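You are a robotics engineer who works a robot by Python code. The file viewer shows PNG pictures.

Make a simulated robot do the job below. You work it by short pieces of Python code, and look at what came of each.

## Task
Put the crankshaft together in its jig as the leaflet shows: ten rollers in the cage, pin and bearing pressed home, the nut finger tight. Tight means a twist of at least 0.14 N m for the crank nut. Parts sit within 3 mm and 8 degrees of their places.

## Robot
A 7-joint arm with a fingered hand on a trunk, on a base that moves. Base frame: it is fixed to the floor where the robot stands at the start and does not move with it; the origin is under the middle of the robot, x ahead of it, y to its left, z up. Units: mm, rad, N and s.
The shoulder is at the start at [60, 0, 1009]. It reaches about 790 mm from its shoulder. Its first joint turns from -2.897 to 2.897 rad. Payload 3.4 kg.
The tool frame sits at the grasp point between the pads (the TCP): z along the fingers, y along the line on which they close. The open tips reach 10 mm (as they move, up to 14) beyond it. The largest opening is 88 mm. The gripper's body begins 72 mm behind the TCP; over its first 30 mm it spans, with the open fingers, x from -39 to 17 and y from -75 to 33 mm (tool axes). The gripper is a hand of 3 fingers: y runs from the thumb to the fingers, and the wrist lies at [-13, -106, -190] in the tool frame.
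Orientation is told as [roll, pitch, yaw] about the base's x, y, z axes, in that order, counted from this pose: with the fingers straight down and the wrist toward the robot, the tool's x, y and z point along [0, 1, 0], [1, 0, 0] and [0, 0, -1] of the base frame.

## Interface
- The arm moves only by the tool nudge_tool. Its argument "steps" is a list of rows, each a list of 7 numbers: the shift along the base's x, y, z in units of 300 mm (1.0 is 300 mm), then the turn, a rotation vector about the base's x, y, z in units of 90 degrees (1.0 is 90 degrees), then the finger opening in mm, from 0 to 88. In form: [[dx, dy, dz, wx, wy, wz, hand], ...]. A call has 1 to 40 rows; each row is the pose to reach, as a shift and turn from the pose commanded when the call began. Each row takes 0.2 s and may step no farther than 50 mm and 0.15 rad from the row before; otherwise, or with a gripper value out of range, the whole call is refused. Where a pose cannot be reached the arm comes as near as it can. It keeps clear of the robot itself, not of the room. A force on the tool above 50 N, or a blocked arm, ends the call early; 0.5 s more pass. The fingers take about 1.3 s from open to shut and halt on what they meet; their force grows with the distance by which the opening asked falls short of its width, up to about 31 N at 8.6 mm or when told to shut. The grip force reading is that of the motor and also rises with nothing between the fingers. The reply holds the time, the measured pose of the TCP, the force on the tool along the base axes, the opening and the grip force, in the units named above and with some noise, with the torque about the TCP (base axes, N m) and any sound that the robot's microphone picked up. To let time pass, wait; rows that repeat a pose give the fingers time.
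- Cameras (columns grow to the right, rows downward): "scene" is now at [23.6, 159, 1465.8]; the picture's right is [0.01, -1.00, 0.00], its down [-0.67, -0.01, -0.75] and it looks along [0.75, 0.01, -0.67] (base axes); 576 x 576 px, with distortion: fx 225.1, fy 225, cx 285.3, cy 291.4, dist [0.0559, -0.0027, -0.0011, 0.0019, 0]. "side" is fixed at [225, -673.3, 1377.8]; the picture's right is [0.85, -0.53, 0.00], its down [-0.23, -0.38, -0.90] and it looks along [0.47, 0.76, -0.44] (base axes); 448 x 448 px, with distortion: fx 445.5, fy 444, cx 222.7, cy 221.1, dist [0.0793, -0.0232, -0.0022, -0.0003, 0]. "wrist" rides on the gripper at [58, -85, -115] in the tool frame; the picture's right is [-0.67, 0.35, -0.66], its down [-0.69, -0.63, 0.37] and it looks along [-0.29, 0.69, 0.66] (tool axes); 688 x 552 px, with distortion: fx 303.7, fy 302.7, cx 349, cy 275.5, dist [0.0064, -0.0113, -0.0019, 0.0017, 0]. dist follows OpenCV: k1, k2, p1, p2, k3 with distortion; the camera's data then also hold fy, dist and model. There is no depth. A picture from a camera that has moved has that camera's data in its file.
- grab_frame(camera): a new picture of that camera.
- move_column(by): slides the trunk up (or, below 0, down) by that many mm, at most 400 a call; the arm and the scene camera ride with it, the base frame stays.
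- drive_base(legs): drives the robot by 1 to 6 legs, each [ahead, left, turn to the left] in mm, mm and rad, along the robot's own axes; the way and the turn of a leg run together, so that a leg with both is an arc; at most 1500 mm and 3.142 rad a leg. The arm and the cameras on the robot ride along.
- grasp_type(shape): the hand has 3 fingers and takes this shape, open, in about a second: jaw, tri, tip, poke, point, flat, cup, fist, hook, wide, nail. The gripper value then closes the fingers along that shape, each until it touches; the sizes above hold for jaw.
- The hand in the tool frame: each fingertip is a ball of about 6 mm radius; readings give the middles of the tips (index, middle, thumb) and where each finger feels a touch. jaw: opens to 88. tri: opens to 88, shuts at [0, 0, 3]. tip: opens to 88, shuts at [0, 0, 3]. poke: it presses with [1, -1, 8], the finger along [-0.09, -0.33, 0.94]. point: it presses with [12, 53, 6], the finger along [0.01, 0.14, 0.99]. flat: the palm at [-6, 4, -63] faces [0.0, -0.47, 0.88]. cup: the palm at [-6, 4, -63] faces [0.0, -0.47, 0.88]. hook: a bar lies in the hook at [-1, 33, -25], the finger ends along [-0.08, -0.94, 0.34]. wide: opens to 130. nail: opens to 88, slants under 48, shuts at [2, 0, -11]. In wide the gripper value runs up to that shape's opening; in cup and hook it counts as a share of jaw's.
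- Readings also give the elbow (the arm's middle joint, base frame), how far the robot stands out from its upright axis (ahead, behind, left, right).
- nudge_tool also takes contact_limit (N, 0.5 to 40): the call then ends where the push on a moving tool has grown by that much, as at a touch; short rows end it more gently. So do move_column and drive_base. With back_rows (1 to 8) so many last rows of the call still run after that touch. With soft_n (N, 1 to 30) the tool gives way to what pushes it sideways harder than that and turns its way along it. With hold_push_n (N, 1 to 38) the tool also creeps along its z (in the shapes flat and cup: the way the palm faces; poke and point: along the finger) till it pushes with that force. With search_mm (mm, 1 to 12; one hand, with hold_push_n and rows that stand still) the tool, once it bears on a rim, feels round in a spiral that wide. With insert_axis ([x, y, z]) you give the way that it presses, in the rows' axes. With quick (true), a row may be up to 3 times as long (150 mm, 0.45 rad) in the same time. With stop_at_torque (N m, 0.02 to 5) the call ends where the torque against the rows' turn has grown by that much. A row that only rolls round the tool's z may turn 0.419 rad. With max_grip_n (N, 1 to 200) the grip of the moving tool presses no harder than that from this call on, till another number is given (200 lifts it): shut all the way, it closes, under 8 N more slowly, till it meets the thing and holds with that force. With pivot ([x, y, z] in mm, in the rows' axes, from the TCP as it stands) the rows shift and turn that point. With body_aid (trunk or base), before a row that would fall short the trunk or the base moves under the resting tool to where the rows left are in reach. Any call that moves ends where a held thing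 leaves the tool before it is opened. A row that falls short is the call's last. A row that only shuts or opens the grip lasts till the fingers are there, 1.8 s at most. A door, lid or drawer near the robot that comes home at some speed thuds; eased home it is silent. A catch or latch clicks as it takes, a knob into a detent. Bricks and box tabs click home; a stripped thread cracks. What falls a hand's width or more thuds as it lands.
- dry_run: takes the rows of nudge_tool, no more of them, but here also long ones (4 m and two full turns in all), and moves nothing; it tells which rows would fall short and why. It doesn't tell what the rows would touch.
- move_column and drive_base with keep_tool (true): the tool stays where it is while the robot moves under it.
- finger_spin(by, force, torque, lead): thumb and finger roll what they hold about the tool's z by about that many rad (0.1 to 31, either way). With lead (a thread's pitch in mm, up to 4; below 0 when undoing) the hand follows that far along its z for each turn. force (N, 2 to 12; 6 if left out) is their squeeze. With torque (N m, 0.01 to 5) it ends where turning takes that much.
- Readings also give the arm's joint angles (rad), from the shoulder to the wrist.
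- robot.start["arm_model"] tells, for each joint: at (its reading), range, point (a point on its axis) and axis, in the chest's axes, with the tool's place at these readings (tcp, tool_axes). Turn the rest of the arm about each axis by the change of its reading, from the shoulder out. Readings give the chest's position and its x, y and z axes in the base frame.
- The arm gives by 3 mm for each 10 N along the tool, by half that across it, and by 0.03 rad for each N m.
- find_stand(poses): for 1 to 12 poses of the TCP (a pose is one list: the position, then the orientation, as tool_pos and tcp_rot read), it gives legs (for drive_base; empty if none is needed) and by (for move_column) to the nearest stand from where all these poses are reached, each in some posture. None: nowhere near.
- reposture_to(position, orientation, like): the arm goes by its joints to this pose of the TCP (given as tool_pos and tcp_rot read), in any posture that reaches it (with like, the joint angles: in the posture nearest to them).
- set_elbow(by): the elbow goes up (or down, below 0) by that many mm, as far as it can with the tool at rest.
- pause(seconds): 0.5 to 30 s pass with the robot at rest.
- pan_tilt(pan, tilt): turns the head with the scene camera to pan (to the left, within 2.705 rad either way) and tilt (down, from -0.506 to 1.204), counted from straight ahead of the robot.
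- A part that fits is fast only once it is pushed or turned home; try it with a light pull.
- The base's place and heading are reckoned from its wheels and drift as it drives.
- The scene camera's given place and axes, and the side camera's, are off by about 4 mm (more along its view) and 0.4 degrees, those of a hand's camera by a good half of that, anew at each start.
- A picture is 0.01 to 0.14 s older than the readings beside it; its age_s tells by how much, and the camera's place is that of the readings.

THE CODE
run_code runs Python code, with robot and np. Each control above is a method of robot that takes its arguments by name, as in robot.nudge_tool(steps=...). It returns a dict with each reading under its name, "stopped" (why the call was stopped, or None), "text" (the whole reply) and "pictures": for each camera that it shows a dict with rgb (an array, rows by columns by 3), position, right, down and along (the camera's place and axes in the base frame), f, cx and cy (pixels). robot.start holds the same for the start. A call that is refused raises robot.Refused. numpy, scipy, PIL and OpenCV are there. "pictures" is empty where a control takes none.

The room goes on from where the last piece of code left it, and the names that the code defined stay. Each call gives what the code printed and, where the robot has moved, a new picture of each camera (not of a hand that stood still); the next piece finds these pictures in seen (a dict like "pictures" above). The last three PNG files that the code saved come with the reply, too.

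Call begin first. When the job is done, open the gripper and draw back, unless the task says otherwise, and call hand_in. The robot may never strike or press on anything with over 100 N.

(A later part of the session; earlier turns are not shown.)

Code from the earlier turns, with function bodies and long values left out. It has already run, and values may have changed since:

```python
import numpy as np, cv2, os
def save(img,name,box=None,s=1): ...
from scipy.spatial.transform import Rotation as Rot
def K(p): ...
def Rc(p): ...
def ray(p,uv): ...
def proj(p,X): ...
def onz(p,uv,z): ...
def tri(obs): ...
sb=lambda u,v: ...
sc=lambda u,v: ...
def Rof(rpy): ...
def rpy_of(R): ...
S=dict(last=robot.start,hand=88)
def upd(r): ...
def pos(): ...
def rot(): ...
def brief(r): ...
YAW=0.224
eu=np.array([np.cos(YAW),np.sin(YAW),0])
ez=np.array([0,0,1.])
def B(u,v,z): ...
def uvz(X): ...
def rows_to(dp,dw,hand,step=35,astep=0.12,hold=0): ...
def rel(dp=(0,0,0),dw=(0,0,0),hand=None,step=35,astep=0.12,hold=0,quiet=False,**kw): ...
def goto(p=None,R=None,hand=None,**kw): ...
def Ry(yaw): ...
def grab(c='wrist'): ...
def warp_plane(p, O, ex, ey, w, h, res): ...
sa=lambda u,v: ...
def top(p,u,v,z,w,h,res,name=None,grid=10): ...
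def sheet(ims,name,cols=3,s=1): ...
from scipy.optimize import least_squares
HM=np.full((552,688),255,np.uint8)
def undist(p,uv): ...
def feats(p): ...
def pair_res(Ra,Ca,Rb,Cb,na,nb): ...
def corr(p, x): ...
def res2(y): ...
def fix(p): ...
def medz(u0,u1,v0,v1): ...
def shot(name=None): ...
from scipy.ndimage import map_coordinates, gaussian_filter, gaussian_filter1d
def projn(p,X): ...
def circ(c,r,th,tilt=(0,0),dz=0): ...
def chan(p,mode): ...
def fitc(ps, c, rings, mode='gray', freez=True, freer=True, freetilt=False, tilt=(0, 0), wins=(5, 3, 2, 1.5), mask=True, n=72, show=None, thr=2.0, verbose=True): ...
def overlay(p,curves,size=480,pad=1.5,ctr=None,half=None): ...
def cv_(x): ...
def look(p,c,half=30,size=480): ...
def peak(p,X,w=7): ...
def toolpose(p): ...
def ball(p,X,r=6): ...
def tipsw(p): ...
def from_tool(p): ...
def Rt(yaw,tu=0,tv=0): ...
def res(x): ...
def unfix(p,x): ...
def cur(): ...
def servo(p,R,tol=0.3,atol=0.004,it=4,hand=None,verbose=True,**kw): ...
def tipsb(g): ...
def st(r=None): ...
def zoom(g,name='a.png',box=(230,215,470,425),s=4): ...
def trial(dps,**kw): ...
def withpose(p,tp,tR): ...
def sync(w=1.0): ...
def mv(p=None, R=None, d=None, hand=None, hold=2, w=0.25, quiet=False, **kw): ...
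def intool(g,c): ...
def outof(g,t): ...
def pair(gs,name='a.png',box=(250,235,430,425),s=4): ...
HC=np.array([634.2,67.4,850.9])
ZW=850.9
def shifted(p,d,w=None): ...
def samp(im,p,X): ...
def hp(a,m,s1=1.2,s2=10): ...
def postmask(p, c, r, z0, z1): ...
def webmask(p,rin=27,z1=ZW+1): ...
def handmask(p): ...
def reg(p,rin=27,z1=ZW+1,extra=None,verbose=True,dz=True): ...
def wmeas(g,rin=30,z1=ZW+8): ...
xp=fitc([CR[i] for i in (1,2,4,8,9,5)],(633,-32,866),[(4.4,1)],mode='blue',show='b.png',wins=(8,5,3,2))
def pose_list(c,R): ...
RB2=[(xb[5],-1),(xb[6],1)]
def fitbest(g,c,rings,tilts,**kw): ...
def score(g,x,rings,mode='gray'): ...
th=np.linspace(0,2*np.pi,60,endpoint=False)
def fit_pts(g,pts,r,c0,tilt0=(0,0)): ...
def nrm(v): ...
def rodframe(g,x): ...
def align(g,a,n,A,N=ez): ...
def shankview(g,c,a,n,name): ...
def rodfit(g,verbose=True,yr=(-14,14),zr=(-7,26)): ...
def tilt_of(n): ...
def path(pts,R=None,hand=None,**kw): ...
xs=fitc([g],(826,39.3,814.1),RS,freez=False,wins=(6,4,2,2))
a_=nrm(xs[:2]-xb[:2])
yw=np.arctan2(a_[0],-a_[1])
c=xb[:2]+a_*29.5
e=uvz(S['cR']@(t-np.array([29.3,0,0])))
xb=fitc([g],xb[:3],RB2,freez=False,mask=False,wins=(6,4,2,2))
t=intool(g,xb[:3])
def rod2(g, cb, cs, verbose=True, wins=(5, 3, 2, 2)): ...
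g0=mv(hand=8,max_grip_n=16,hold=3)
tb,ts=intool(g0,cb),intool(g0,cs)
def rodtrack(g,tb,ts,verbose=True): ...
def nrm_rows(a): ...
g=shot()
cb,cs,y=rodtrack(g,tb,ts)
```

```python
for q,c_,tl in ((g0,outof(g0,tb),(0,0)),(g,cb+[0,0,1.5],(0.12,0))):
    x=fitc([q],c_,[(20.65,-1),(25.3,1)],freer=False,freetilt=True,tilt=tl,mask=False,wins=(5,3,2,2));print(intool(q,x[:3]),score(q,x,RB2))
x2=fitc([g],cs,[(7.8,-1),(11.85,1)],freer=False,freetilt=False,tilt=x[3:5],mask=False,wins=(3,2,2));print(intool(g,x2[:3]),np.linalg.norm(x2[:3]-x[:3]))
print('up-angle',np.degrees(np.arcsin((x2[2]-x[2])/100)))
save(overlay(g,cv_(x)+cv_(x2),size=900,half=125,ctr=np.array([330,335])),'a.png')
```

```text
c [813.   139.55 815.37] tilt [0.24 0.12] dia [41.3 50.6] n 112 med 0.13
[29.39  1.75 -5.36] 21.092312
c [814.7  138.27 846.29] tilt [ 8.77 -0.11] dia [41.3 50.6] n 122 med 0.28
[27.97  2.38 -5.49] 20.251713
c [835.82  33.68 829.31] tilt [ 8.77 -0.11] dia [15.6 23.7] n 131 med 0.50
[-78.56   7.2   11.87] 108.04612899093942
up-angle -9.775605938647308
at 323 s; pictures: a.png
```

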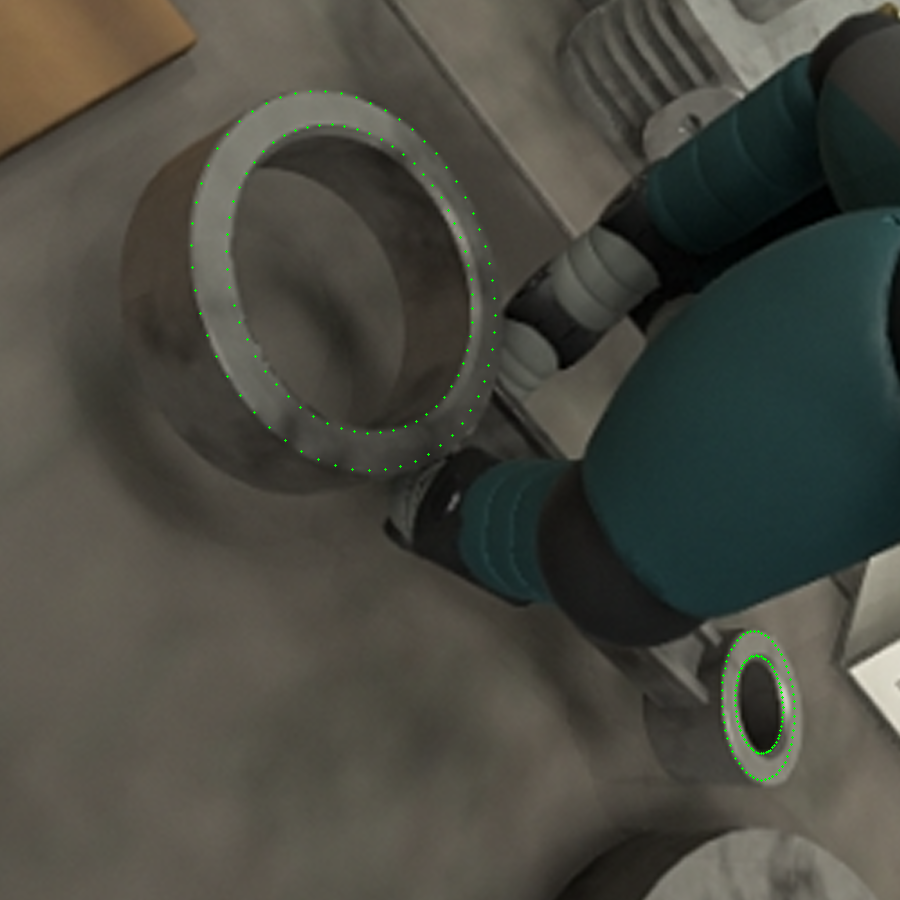

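```python
cb,cs,y=rod2(g,cb,cs,wins=(2,2))
tb,ts=intool(g,cb),intool(g,cs)
def rodR(g,y,pitch=0.):
    Rr=Rot.from_euler('ZYX',[y[3]+YAW,-y[4],y[5]]).as_matrix()
    Rd=Rot.from_euler('ZYX',[np.arctan2(-99.55,-0.75)+YAW,-pitch,0]).as_matrix()
    return Rd@Rr.T@toolpose(g)[1]
Rp=rodR(g,y,np.radians(0.5));print(rpy_of(Rp))
tgt=HC+[0,0,15.3+26]-uvz(Rp@tb);print(tgt)
g=mv(d=(0,0,58),step=6)
g=mv((740,tgt[1],898),Rp,step=8,astep=0.03)
g=mv((tgt[0],tgt[1],895),step=8)
upd(robot.pause(seconds=1));g=shot()
q=reg(g,31,ZW+45)
cb,cs,y=rod2(q,outof(q,tb),outof(q,ts),wins=(7,4,2,2))
save(overlay(q,S['rodc']+[circ(HC,21.85,th,dz=1.2),circ(xp[:3],4.9,th)],size=1000,half=150,ctr=np.array([310,335])),'a.png')
```

```text
big [813.67 137.91 846.86] small [830.03  39.6  836.44] yaw,pitch,roll [-80.55  -5.97  -1.63] n 186 med 0.37 tool [27.77  1.3  -6.06] [-71.85   2.38   4.72]
[-0.12 -0.03  0.21]
[632.47  39.14 889.36]
at [814.98 109.04 897.9 ] cmd [815.78 109.28 898.44] t 325.6 gap 15.0 grip 16.6 tips [[0.9, 11.0, 2.6], [-6.9, -2.0, -48.9], [-0.2, -11.9, 2.0]] touch [[1.9, 8.4, 1.8], None, [0.8, -9.0, 2.4]] F [-0.26, -0.07, -2.54] T [0.03, -0.03, 0.01] stop None
at [740.29  38.47 899.57] cmd [740.01  38.85 898.46] t 328.7 gap 15.1 grip 16.4 tips [[2.2, 11.3, 2.4], [-6.9, -2.0, -48.9], [1.2, -12.6, 1.9]] touch [[1.9, 7.4, 2.2], None, [0.9, -9.3, 2.1]] F [-0.08, -0.23, -2.22] T [0.02, 0.0, 0.01] stop None
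at [631.81  38.93 893.92] cmd [632.28  39.06 894.9 ] t 332.1 gap 15.1 grip 16.5 tips [[2.2, 11.3, 2.4], [-6.9, -2.0, -48.9], [1.2, -12.6, 1.9]] touch [[1.4, 8.4, 3.1], None, [0.9, -8.5, 2.6]] F [-0.74, 0.04, -1.84] T [0.01, 0.03, -0.04] stop None
reg [ 1.1   0.39  0.39 -0.22  1.12] n 12102 corr 0.96
big [630.61  72.72 907.77] small [630.73 -26.93 897.3 ] yaw,pitch,roll [-89.93  -6.    -3.42] n 132 med 0.52 tool [ 31.66  -2.71 -17.2 ] [-66.13  -1.05   4.61]
at 333 s; pictures: scene, wrist, side, a.png
```

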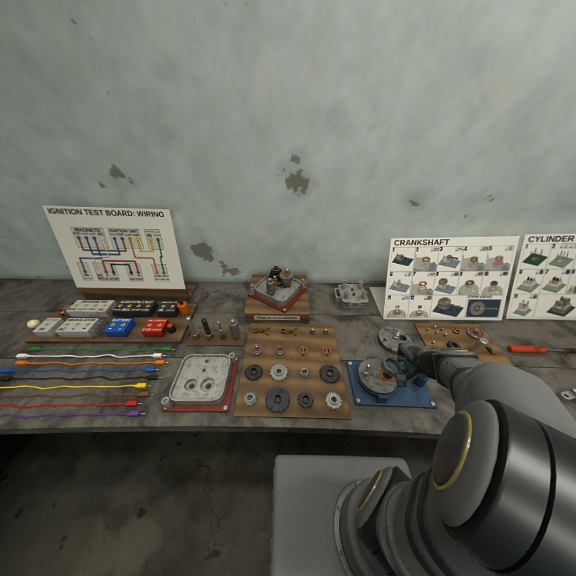

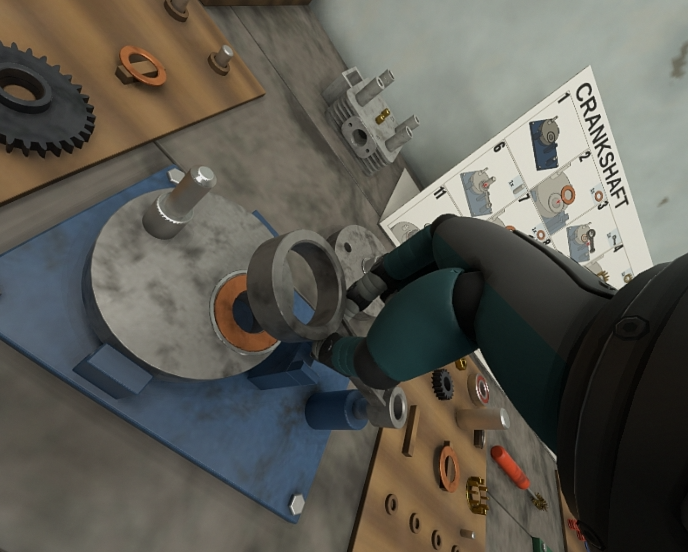

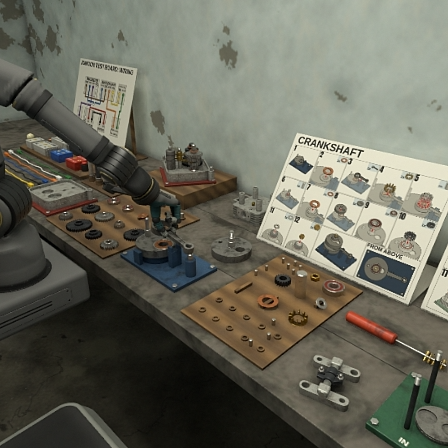

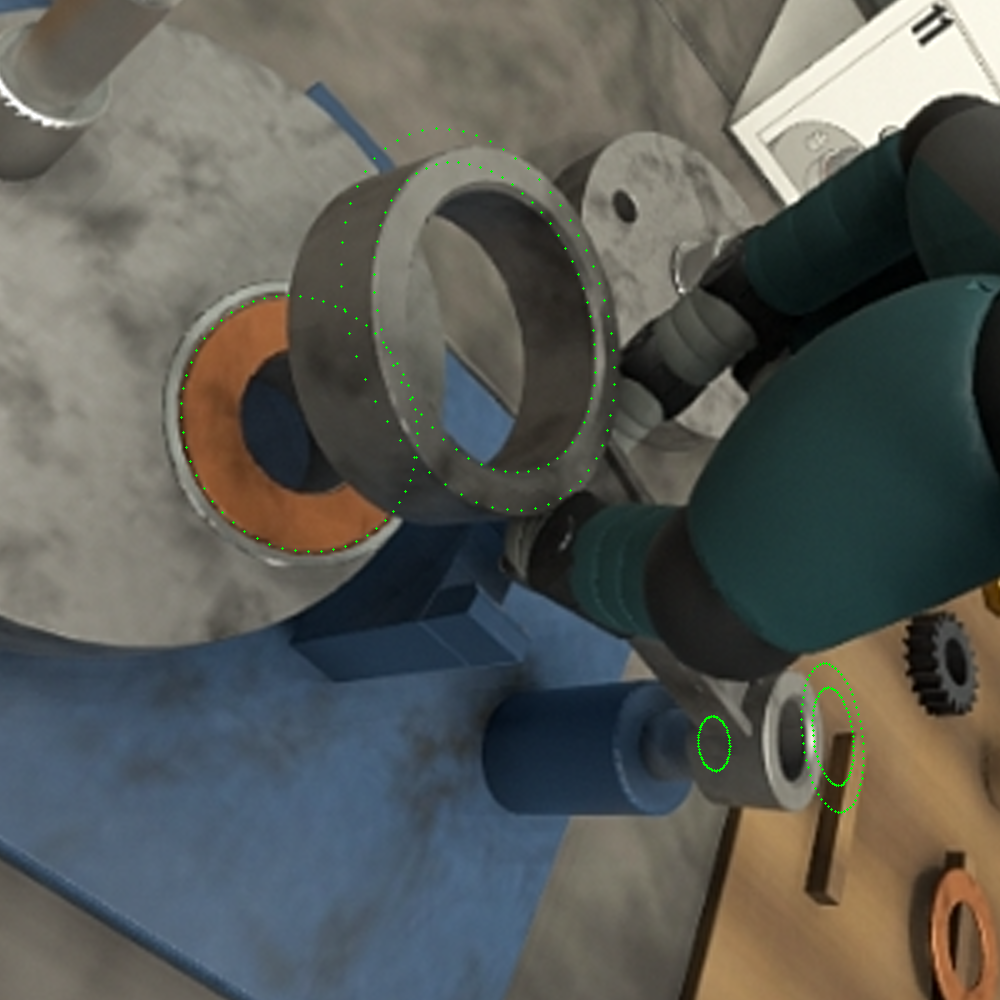

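```python
T60=np.linspace(0,2*np.pi,72,endpoint=False)
def rodcurves(y,dt=0):
    Rr=Rot.from_euler('ZYX',[y[3]+YAW,-y[4],y[5]]).as_matrix()
    return [B(*y[:3])+np.c_[cx+r*np.cos(T60+dt),r*np.sin(T60+dt),dz+0*T60]@Rr.T for cx,r,dz in ((0,25.3,0),(0,20.65,0),(100.2,11.85,0),(100.2,7.8,0),(0,25.4,-13.9),(100.2,11.9,-13.9))]
hmr=HM.copy();cv2.rectangle(hmr,(372,388),(440,440),255,-1);cv2.rectangle(hmr,(240,220),(345,340),255,-1)
def rod3(g,y,wins=(5,3,2,2)):
    y=np.array(y,float);ims=[gaussian_filter(g['rgb'][...,k].astype(np.float32),0.5) for k in range(3)]
    for w in wins:
        obs=[];cur_=rodcurves(y)
        for j,(c,c2,pol) in enumerate(zip(cur_,rodcurves(y,.01),(0,-1,0,-1,0,0))):
            a=projn(g,c);tt=projn(g,c2)-a;nn=np.c_[tt[:,1],-tt[:,0]];nn/=np.linalg.norm(nn,axis=1)[:,None];nn*=np.sign(np.sum(nn*(a-a.mean(0)),1))[:,None]
            s=np.arange(-w-1,w+1.01,0.125);q=a[:,None]+s[None,:,None]*nn[:,None]
            Gs=np.array([-gaussian_filter1d(map_coordinates(im,[q[...,1],q[...,0]],order=1,mode='nearest'),3,axis=1,order=1)*8 for im in ims])
            G=Gs.mean(0)*pol if pol else np.sqrt((Gs**2).mean(0));G[:,:8]=0;G[:,-8:]=0
            b=G.argmax(1);ok=(G.max(1)>4)&(b>8)&(b<len(s)-9)&(hmr[np.clip(a[:,1].astype(int),0,551),np.clip(a[:,0].astype(int),0,687)]>0)
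            near=nrm_rows(c-c.mean(0))@nrm(g['position']-c.mean(0))
            if j>=4: ok&=near>0.15
            if j in(1,3): ok&=near>0.1
            obs.append((ok,a+s[b][:,None]*nn,nn))
        f=lambda y:np.concatenate([np.sum((projn(g,c)-e)*nn,1)[ok] for c,(ok,e,nn) in zip(rodcurves(y),obs)])
        so=least_squares(f,y,loss='cauchy',f_scale=max(.25,w/8),x_scale=[1,1,1,.02,.02,.02]);y=so.x
    return y,int(np.sum(abs(so.fun)<0.4))
def rodfind(g,pitches,yaw=None,pin=(0.8,0,-4.5)):
    res=[];tp,tR=toolpose(g);pv=uvz(tp+tR@np.array(pin))
    if yaw is None: a_=uvz(tR@[-1,0,0]);yaw=np.arctan2(a_[1],a_[0])
    for pt in np.radians(pitches):
        for dy in (-0.02,0.02):
            for dz in (0,-2):
                d=np.array([np.cos(yaw+dy)*np.cos(pt),np.sin(yaw+dy)*np.cos(pt),np.sin(pt)])
                try: res.append(rod3(g,np.r_[pv-28*d+[0,0,dz],yaw+dy,pt,0],(6,4,2,1.5)))
                except Exception as ex: pass
    res.sort(key=lambda r:-r[1]);y=res[0][0];rodsay(g,y,[r[1] for r in res[:4]]);return y
def rodsay(g,y,n=''):
    c=rodcurves(y);print('big',y[:3],'small top',uvz(c[2].mean(0)),'small bottom',uvz(c[5].mean(0)),'ypr',np.degrees(y[3:]),n,'tool',intool(g,y[:3]))
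def rodshow(q,y,name='a.png'): save(overlay(q,rodcurves(y)+[circ(HC,21.85,th,dz=1.2),circ(xp[:3],4.9,th)],size=1000,half=130,ctr=np.array([310,335])),name)
y=rodfind(q,[-12,-9,-6,-3]);rodshow(q,y)
```

```text
big [634.75  67.8  903.77] small top [632.71 -30.85 886.36] small bottom [632.83 -28.44 872.67] ypr [-91.18 -10.01   0.26] [124, 123, 121, 120] tool [ 27.32   1.42 -12.56]
at 333 s; pictures: a.png
```

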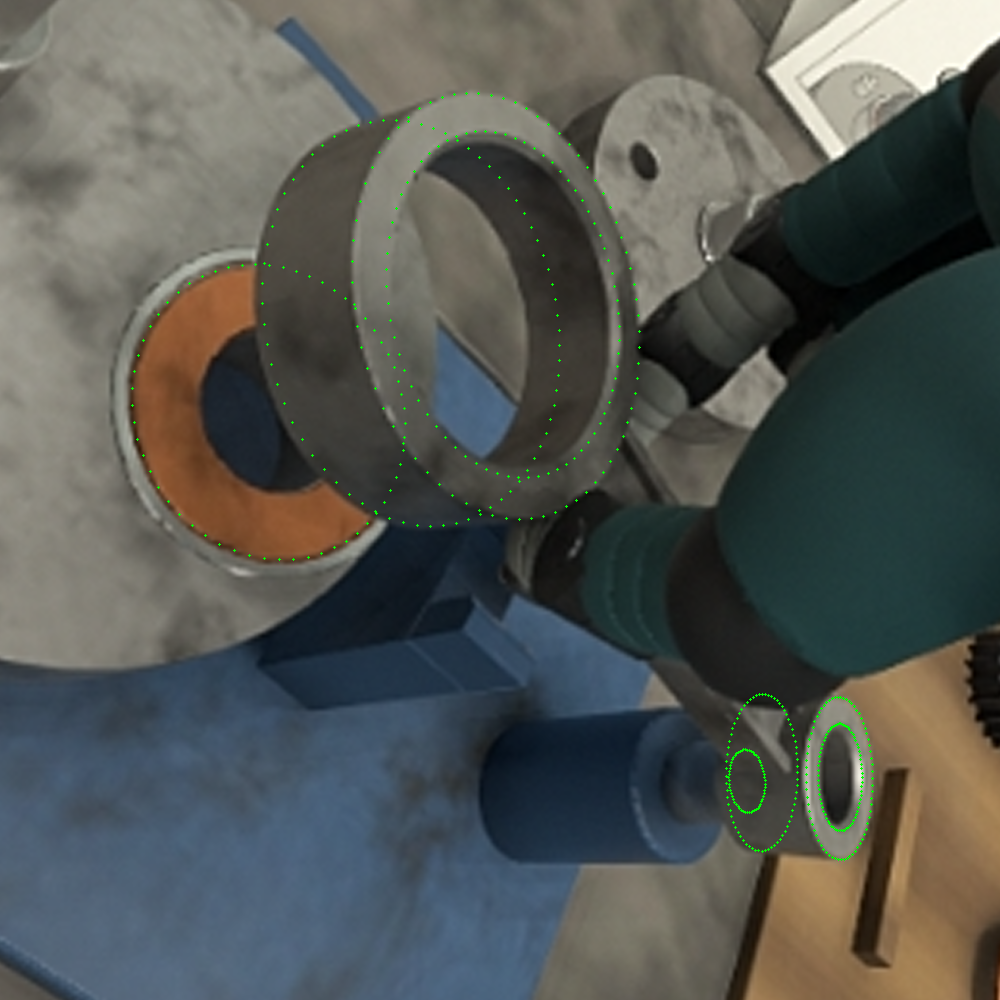

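```python
def rodmove(qold,y,qnew):
    tp0,R0_=toolpose(qold);tp1,R1_=toolpose(qnew);D=R1_@R0_.T
    Rr=D@Rot.from_euler('ZYX',[y[3]+YAW,-y[4],y[5]]).as_matrix();e=Rot.from_matrix(Rr).as_euler('ZYX')
    return np.r_[uvz(tp1+D@(B(*y[:3])-tp0)),e[0]-YAW,-e[1],e[2]]
def rodupd(g,qold,y):
    q=reg(g,31,max(ZW+16,y[2]+3),verbose=False);y0=rodmove(qold,y,q);res=[]
    for dp in (0,-0.035,-0.07,0.035,0.07):
        y1=y0.copy();y1[4]+=dp;y1[2]-=28*dp
        try: res.append(rod3(q,y1,(5,3,2,1.5)))
        except Exception: pass
    res.sort(key=lambda r:-r[1]);y=res[0][0];rodsay(q,y,[r[1] for r in res[:3]]+[round(q['cc'],2)]);return q,y
PT=xp[:3].copy()
def plan(q,y,dpitch,zb):
    # rotate about TCP, then put the small end's lower centre over the post at height zb
    tp,tR=toolpose(q);D=Rot.from_rotvec(-dpitch*eu).as_matrix()
    D=Rot.from_rotvec((np.arctan2(-99.55,-0.75)-y[3])*ez).as_matrix()@D
    sb_=tp+D@(rodcurves(y)[5].mean(0)-tp)
    return np.array([PT[0],PT[1],zb])-uvz(sb_),D@S['cR']
d,Rn=plan(q,y,np.radians(6),870);print(d)
g=mv(d=d,R=Rn,step=2.5,astep=0.025);q,y=rodupd(g,q,y);rodshow(q,y)
```

```text
[-0.29 -1.82 -9.86]
at [631.6   37.59 884.67] cmd [632.06  37.21 885.1 ] t 334.7 gap 15.1 grip 16.2 tips [[2.2, 11.3, 2.4], [-6.9, -2.0, -48.9], [1.2, -12.6, 1.9]] touch [[1.8, 7.7, 2.3], None, [2.4, -8.2, 2.0]] F [0.19, 0.47, -1.66] T [0.03, -0.01, -0.03] stop None
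big [634.53  66.62 892.4 ] small top [633.69 -33.25 884.39] small bottom [633.85 -32.14 870.53] ypr [-90.48  -4.59   0.6 ] [113, 111, 110, np.float64(0.96)] tool [ 27.16   1.65 -12.63]
at 335 s; pictures: scene, wrist, side, a.png
```

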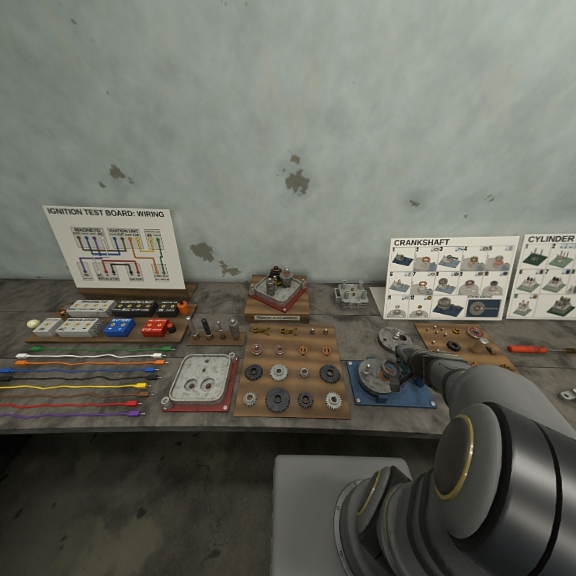

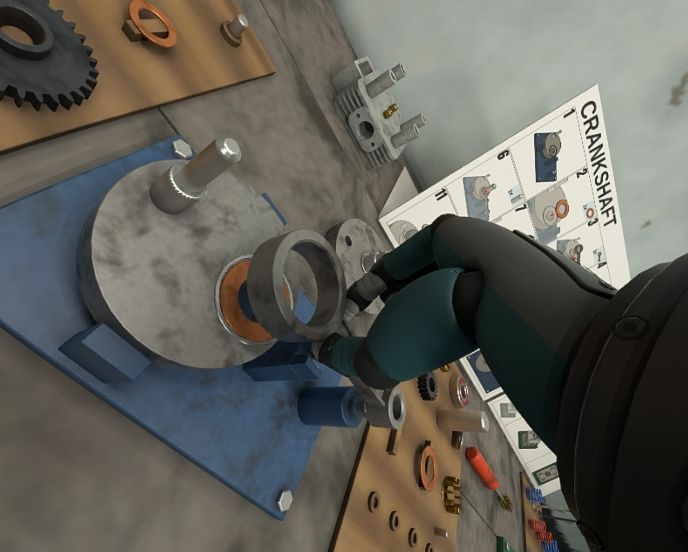

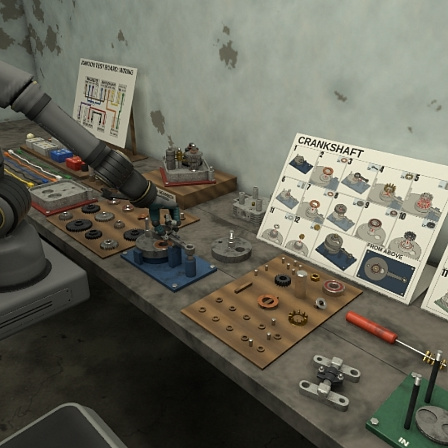

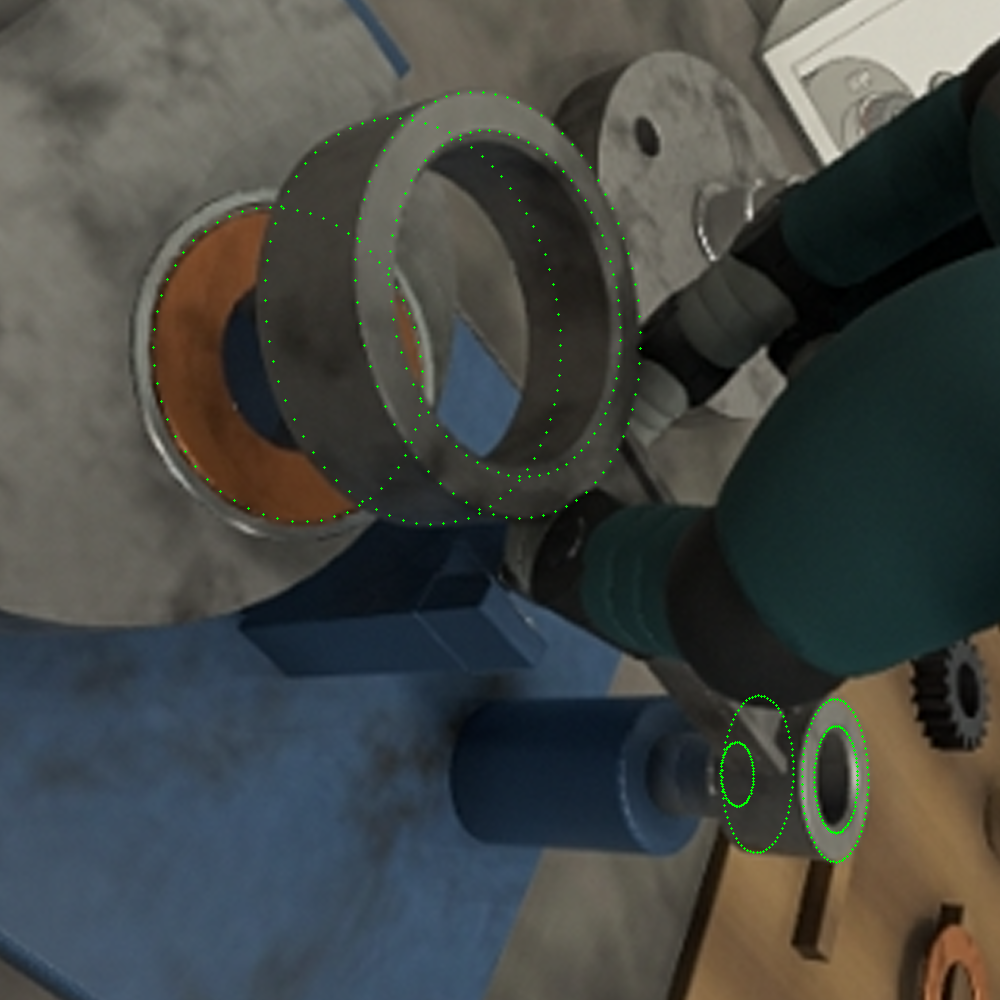

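```python
g=mv(d=(-0.3,0.2,-11),step=1.5,contact_limit=3);q,y=rodupd(g,q,y);rodshow(q,y)
```

```text
at [630.79  38.1  874.58] cmd [631.66  37.61 874.12] t 336.8 gap 14.7 grip 15.3 tips [[1.4, 10.5, 2.0], [-6.9, -2.0, -48.9], [2.2, -12.3, 2.8]] touch [[1.4, 7.5, 2.3], None, [1.7, -9.0, 2.0]] F [0.26, 0.03, -1.53] T [0.02, -0.02, -0.02] stop None
big [632.24  68.17 880.09] small top [633.27 -32.03 879.19] small bottom [633.72 -31.9  865.3 ] ypr [-89.41  -0.51   1.85] [65, 62, 46, np.float64(0.95)] tool [ 28.74   0.18 -11.87]
at 337 s; pictures: scene, wrist, side, a.png
```

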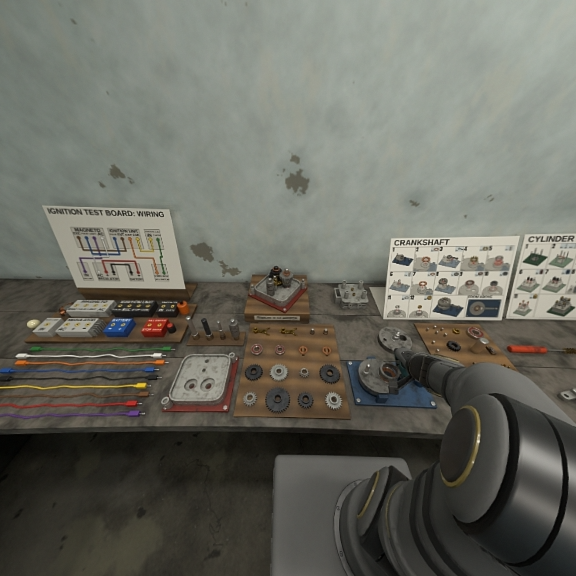

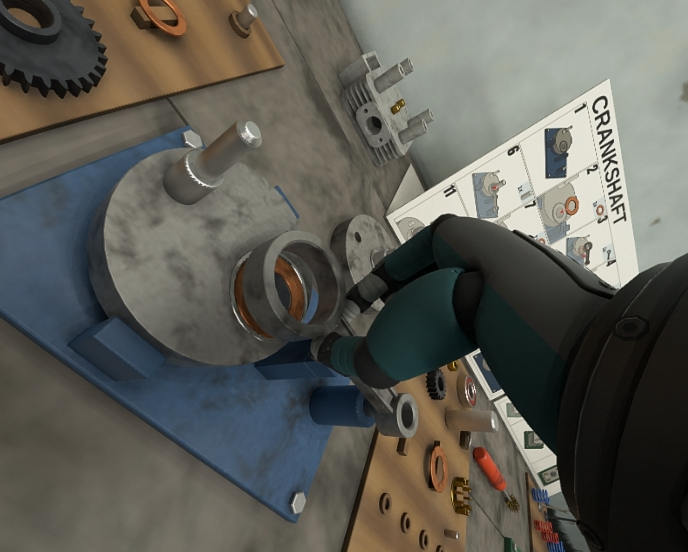

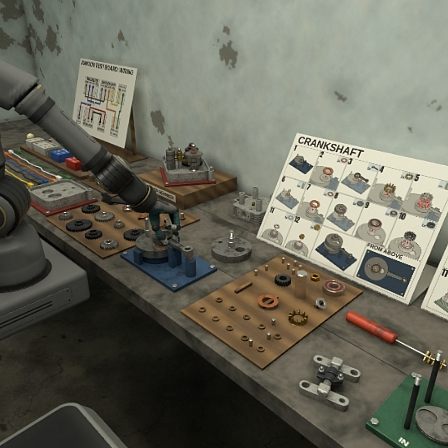

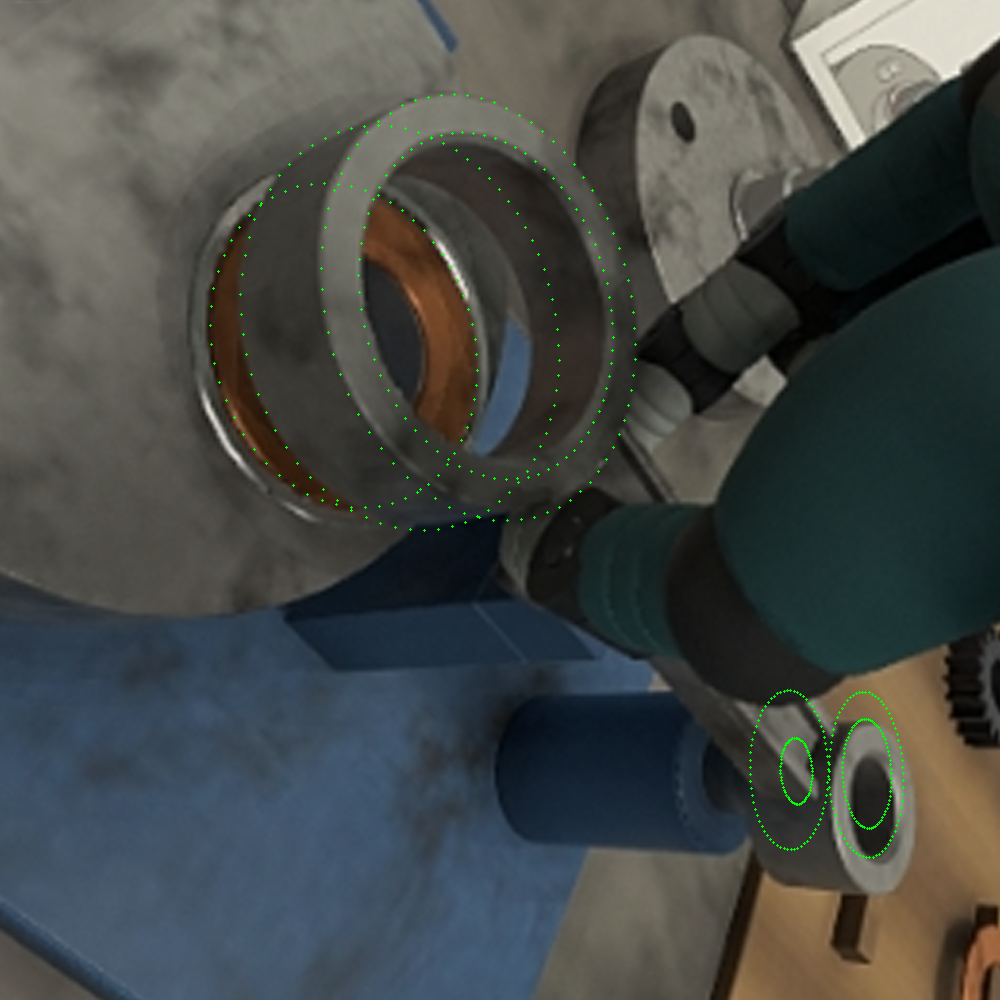

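```python
hmr=HM.copy();cv2.rectangle(hmr,(372,390),(440,450),255,-1);cv2.rectangle(hmr,(240,220),(345,338),255,-1)
def rodsearch(q,y0,dyaws,dps):
    res=[]
    for dy in np.radians(dyaws):
        for dp in np.radians(dps):
            y1=y0.copy();y1[3]+=dy;y1[4]+=dp;y1[2]-=28*dp;y1[0]-=28*dy;y1[5]=0
            try: res.append(rod3(q,y1,(5,3,2,1.5)))
            except Exception: pass
    res.sort(key=lambda r:-r[1])
    for r in res[:3]: rodsay(q,r[0],r[1])
    return res[0][0]
y=rodsearch(q,y,[-2,-4,-6],[-1,1,3]);rodshow(q,y)
```

```text
big [633.84  67.87 878.87] small top [627.84 -32.11 881.76] small bottom [628.23 -32.54 867.87] ypr [-93.43   1.65   1.74] 128 tool [ 28.72   1.75 -10.58]
big [633.75  67.9  878.95] small top [627.81 -32.08 881.78] small bottom [628.21 -32.5  867.89] ypr [-93.4    1.62   1.74] 125 tool [ 28.74   1.66 -10.67]
big [633.84  67.87 878.87] small top [627.82 -32.11 881.76] small bottom [628.23 -32.53 867.88] ypr [-93.44   1.66   1.76] 125 tool [ 28.73   1.75 -10.58]
at 337 s; pictures: a.png
```

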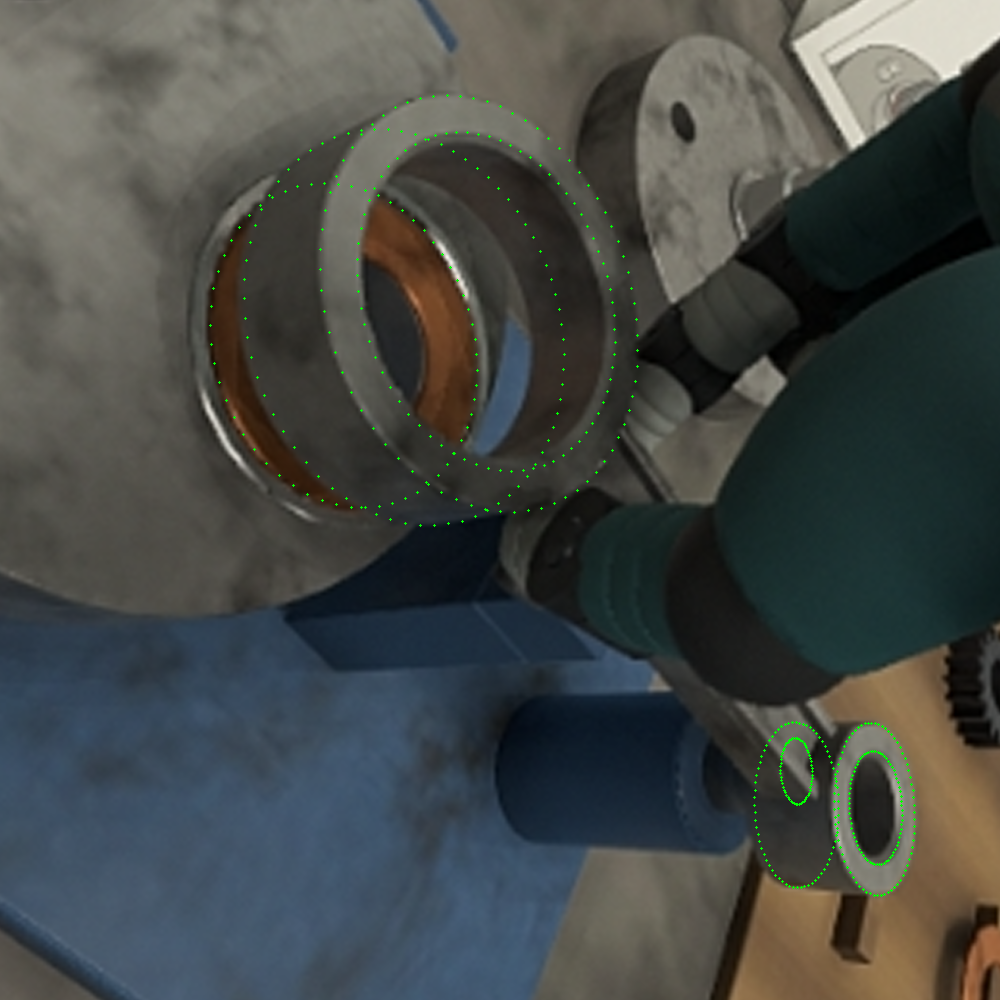

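```python
def swing(deg,extra=(0,0,0),**kw):
    global g,q,y
    tp,tR=toolpose(q);D=Rot.from_rotvec(np.radians(deg)*ez).as_matrix();c=B(*y[:3])
    d=uvz(c+D@(tp-c)-tp)+np.array(extra)
    g=mv(d=d,R=D@S['cR'],step=1,astep=0.01,**kw)
    qn=reg(g,31,y[2]+3,verbose=False);y=rodsearch(qn,rodmove(q,y,qn),[-1.5,0,1.5],[-5,-2.5,0]);q=qn
swing(2.6,(0.3,0.6,1.0));rodshow(q,y)
```

```text
at [633.24  40.14 874.35] cmd [633.35  38.41 875.08] t 338.3 gap 14.2 grip 15.9 tips [[1.4, 10.5, 2.0], [-6.9, -2.0, -48.9], [0.4, -13.0, 2.3]] touch [[1.2, 7.1, 2.2], None, [0.8, -9.1, 2.6]] F [-0.12, -0.11, -1.82] T [0.0, 0.01, 0.0] stop None
big [632.96  68.3  881.38] small top [633.46 -31.89 880.28] small bottom [633.89 -31.74 866.39] ypr [-89.72  -0.63   1.78] 126 tool [ 28.03   0.27 -12.2 ]
big [632.92  68.31 881.41] small top [633.45 -31.88 880.29] small bottom [633.88 -31.72 866.4 ] ypr [-89.7   -0.64   1.77] 125 tool [ 28.03   0.23 -12.24]
big [632.95  68.29 881.38] small top [633.44 -31.9  880.28] small bottom [633.88 -31.75 866.38] ypr [-89.72  -0.63   1.81] 122 tool [ 28.02   0.25 -12.2 ]
at 338 s; pictures: scene, wrist, side, a.png
```

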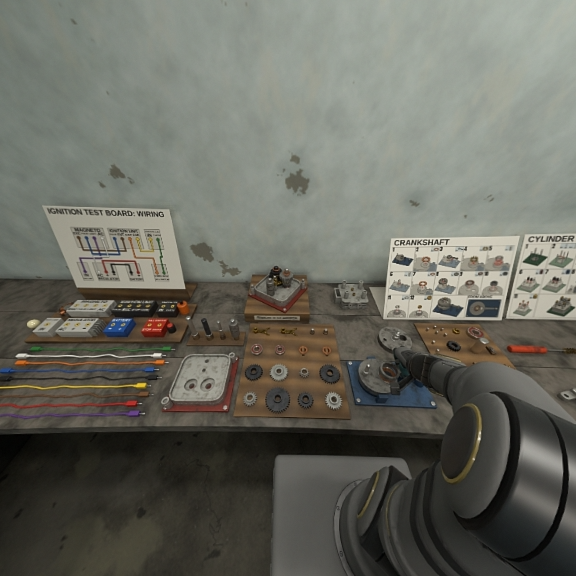

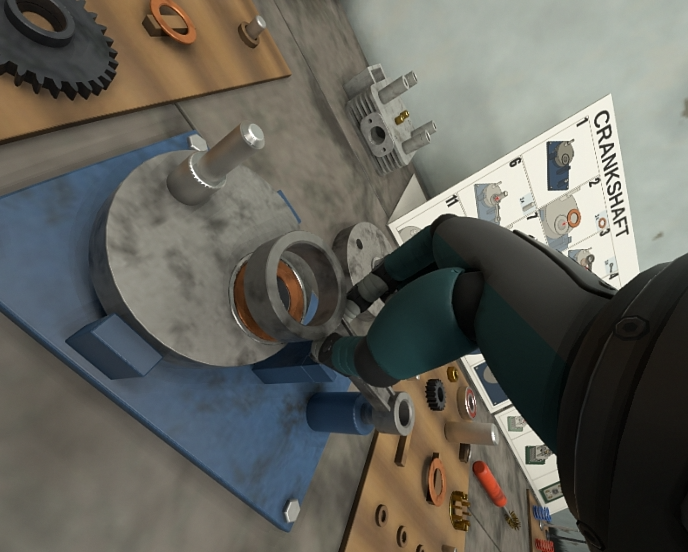

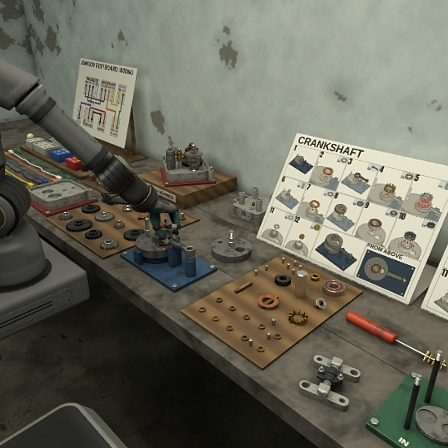

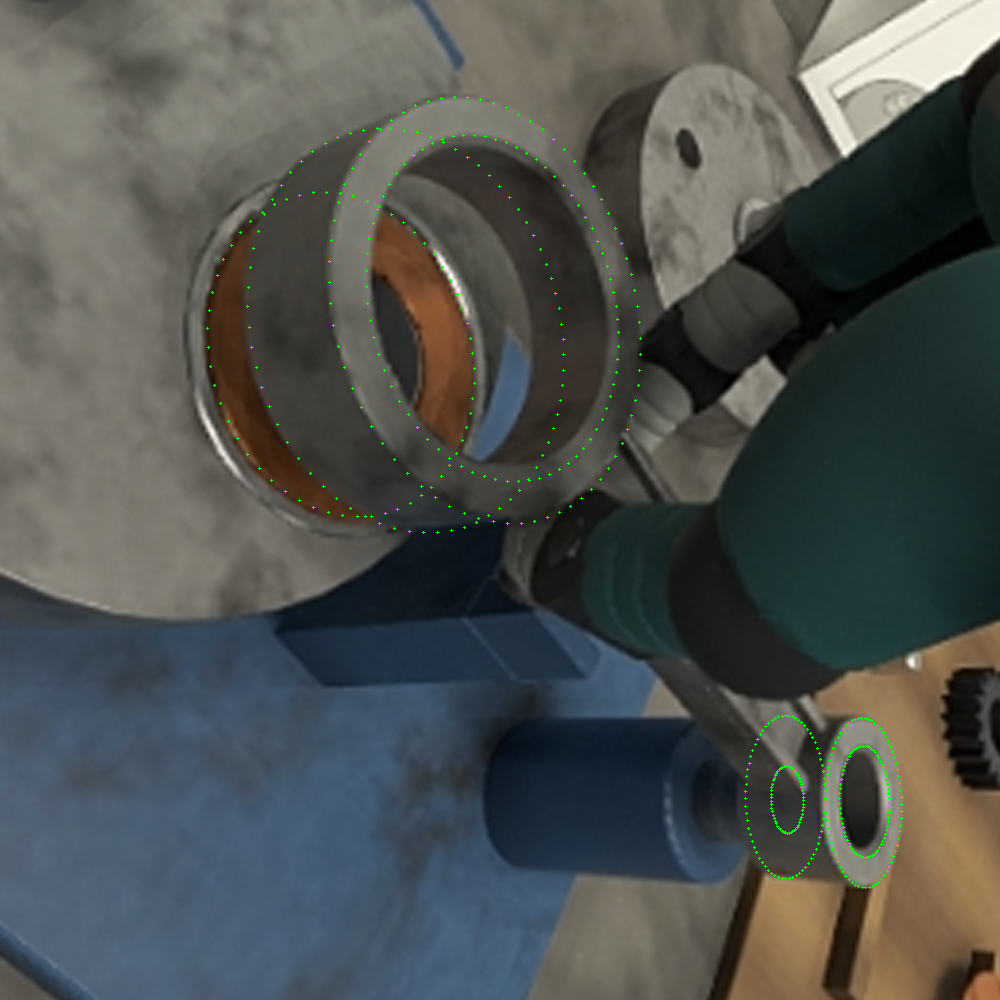

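```python
def step(d,dps=(-2.5,0,2.5),**kw):
    global g,q,y
    g=mv(d=d,step=1,**kw)
    qn=reg(g,31,y[2]+3,verbose=False);y=rodsearch(qn,rodmove(q,y,qn),[-1.5,0,1.5],dps);q=qn
step((0.5,0.3,-4),contact_limit=3);rodshow(q,y)
```

```text
at [634.74  36.71 870.5 ] cmd [634.03  38.32 871.11] t 339.9 gap 14.2 grip 16.1 tips [[0.8, 10.7, 1.4], [-6.9, -2.0, -48.9], [1.1, -11.8, 1.9]] touch [[1.0, 7.6, 1.7], None, [1.4, -8.6, 2.2]] F [-0.79, 0.26, -1.89] T [0.01, -0.01, -0.02] stop None
big [636.01  67.49 875.2 ] small top [634.07 -32.59 879.7 ] small bottom [634.63 -33.23 865.83] ypr [-91.11   2.58   2.37] 144 tool [28.34  2.22 -9.29]
big [635.92  67.54 875.3 ] small top [634.05 -32.54 879.73] small bottom [634.6  -33.17 865.86] ypr [-91.07   2.54   2.32] 142 tool [28.37  2.13 -9.41]
big [635.9   67.53 875.31] small top [634.05 -32.55 879.73] small bottom [634.6  -33.18 865.86] ypr [-91.06   2.53   2.29] 142 tool [28.36  2.12 -9.41]
at 340 s; pictures: scene, wrist, side, a.png
```

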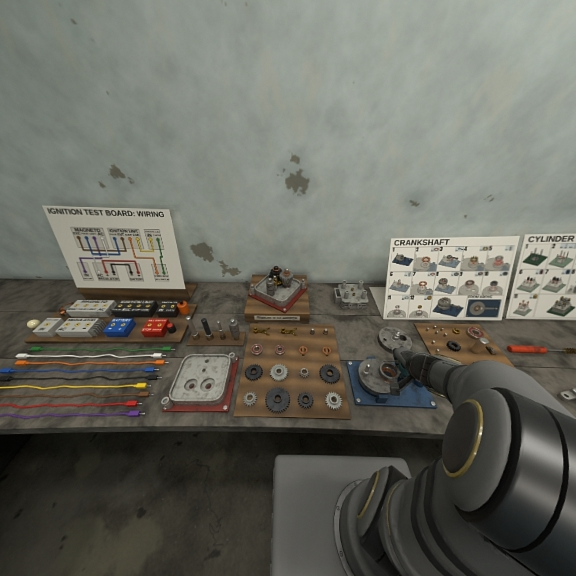

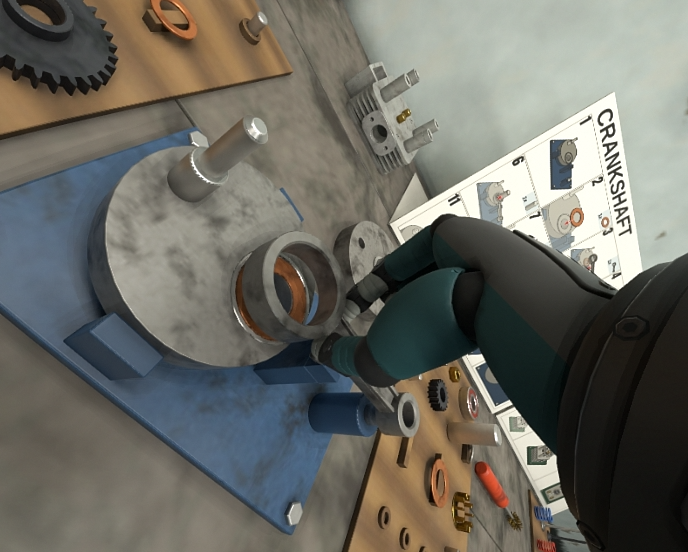

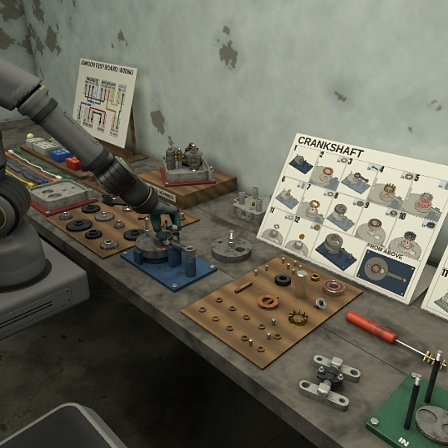

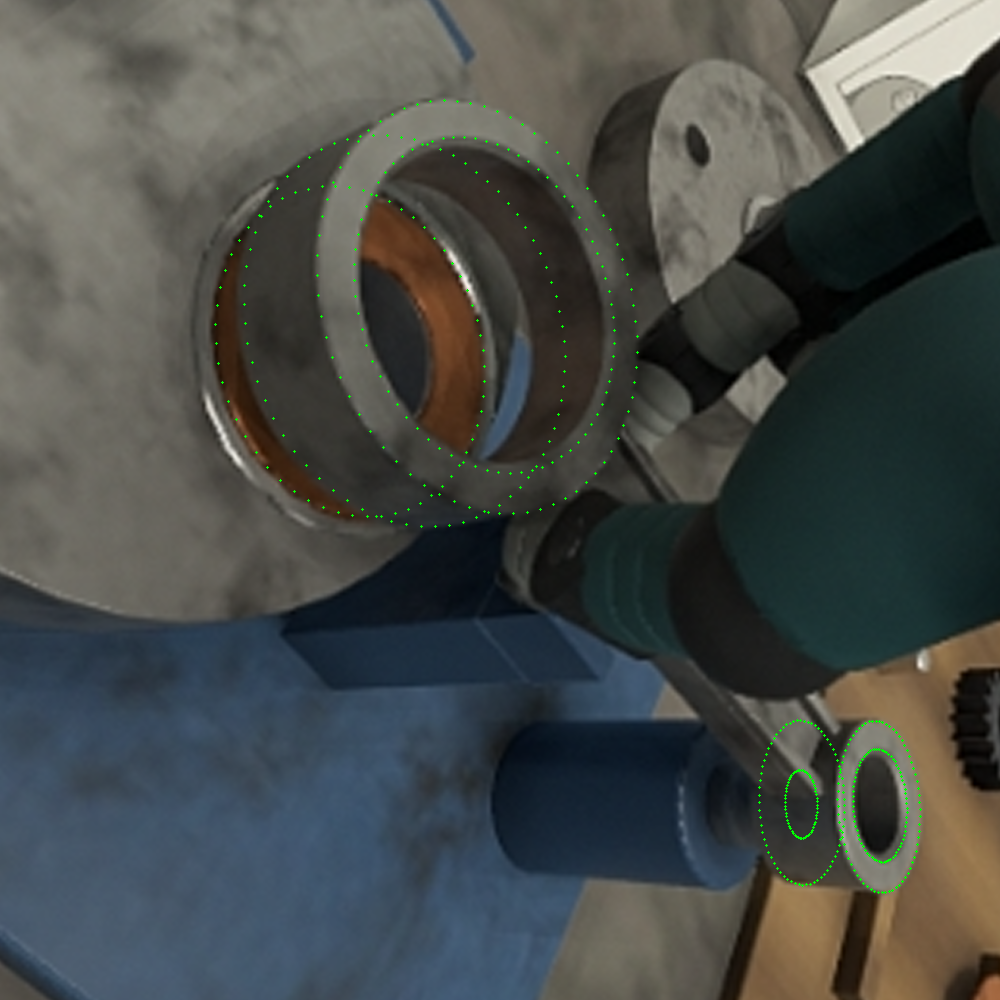

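```python
step((-1.2,1.6,1.0),dps=(-6,-4,-2,0));rodshow(q,y)
```

```text
at [635.59  40.46 871.1 ] cmd [633.4   39.94 871.95] t 341.7 gap 14.3 grip 16.3 tips [[0.8, 10.7, 1.4], [-6.9, -2.0, -48.9], [-0.5, -11.3, 2.0]] touch [[0.8, 7.7, 2.5], None, [-0.4, -9.3, 1.9]] F [-0.32, 0.39, -1.72] T [-0.03, 0.02, -0.03] stop None
big [633.78  69.34 874.99] small top [636.31 -30.61 881.59] small bottom [636.66 -31.51 867.73] ypr [-88.55   3.78   1.34] 117 tool [28.15  1.11 -9.03]
big [633.83  69.34 875.18] small top [636.37 -30.62 881.6 ] small bottom [636.6  -31.51 867.73] ypr [-88.54   3.67   0.84] 114 tool [28.1   1.16 -9.22]
big [633.33  69.6  875.77] small top [630.06 -30.35 882.15] small bottom [630.08 -31.23 868.28] ypr [-91.88   3.65   0.21] 73 tool [28.24  0.7  -9.87]
at 342 s; pictures: scene, wrist, side, a.png
```

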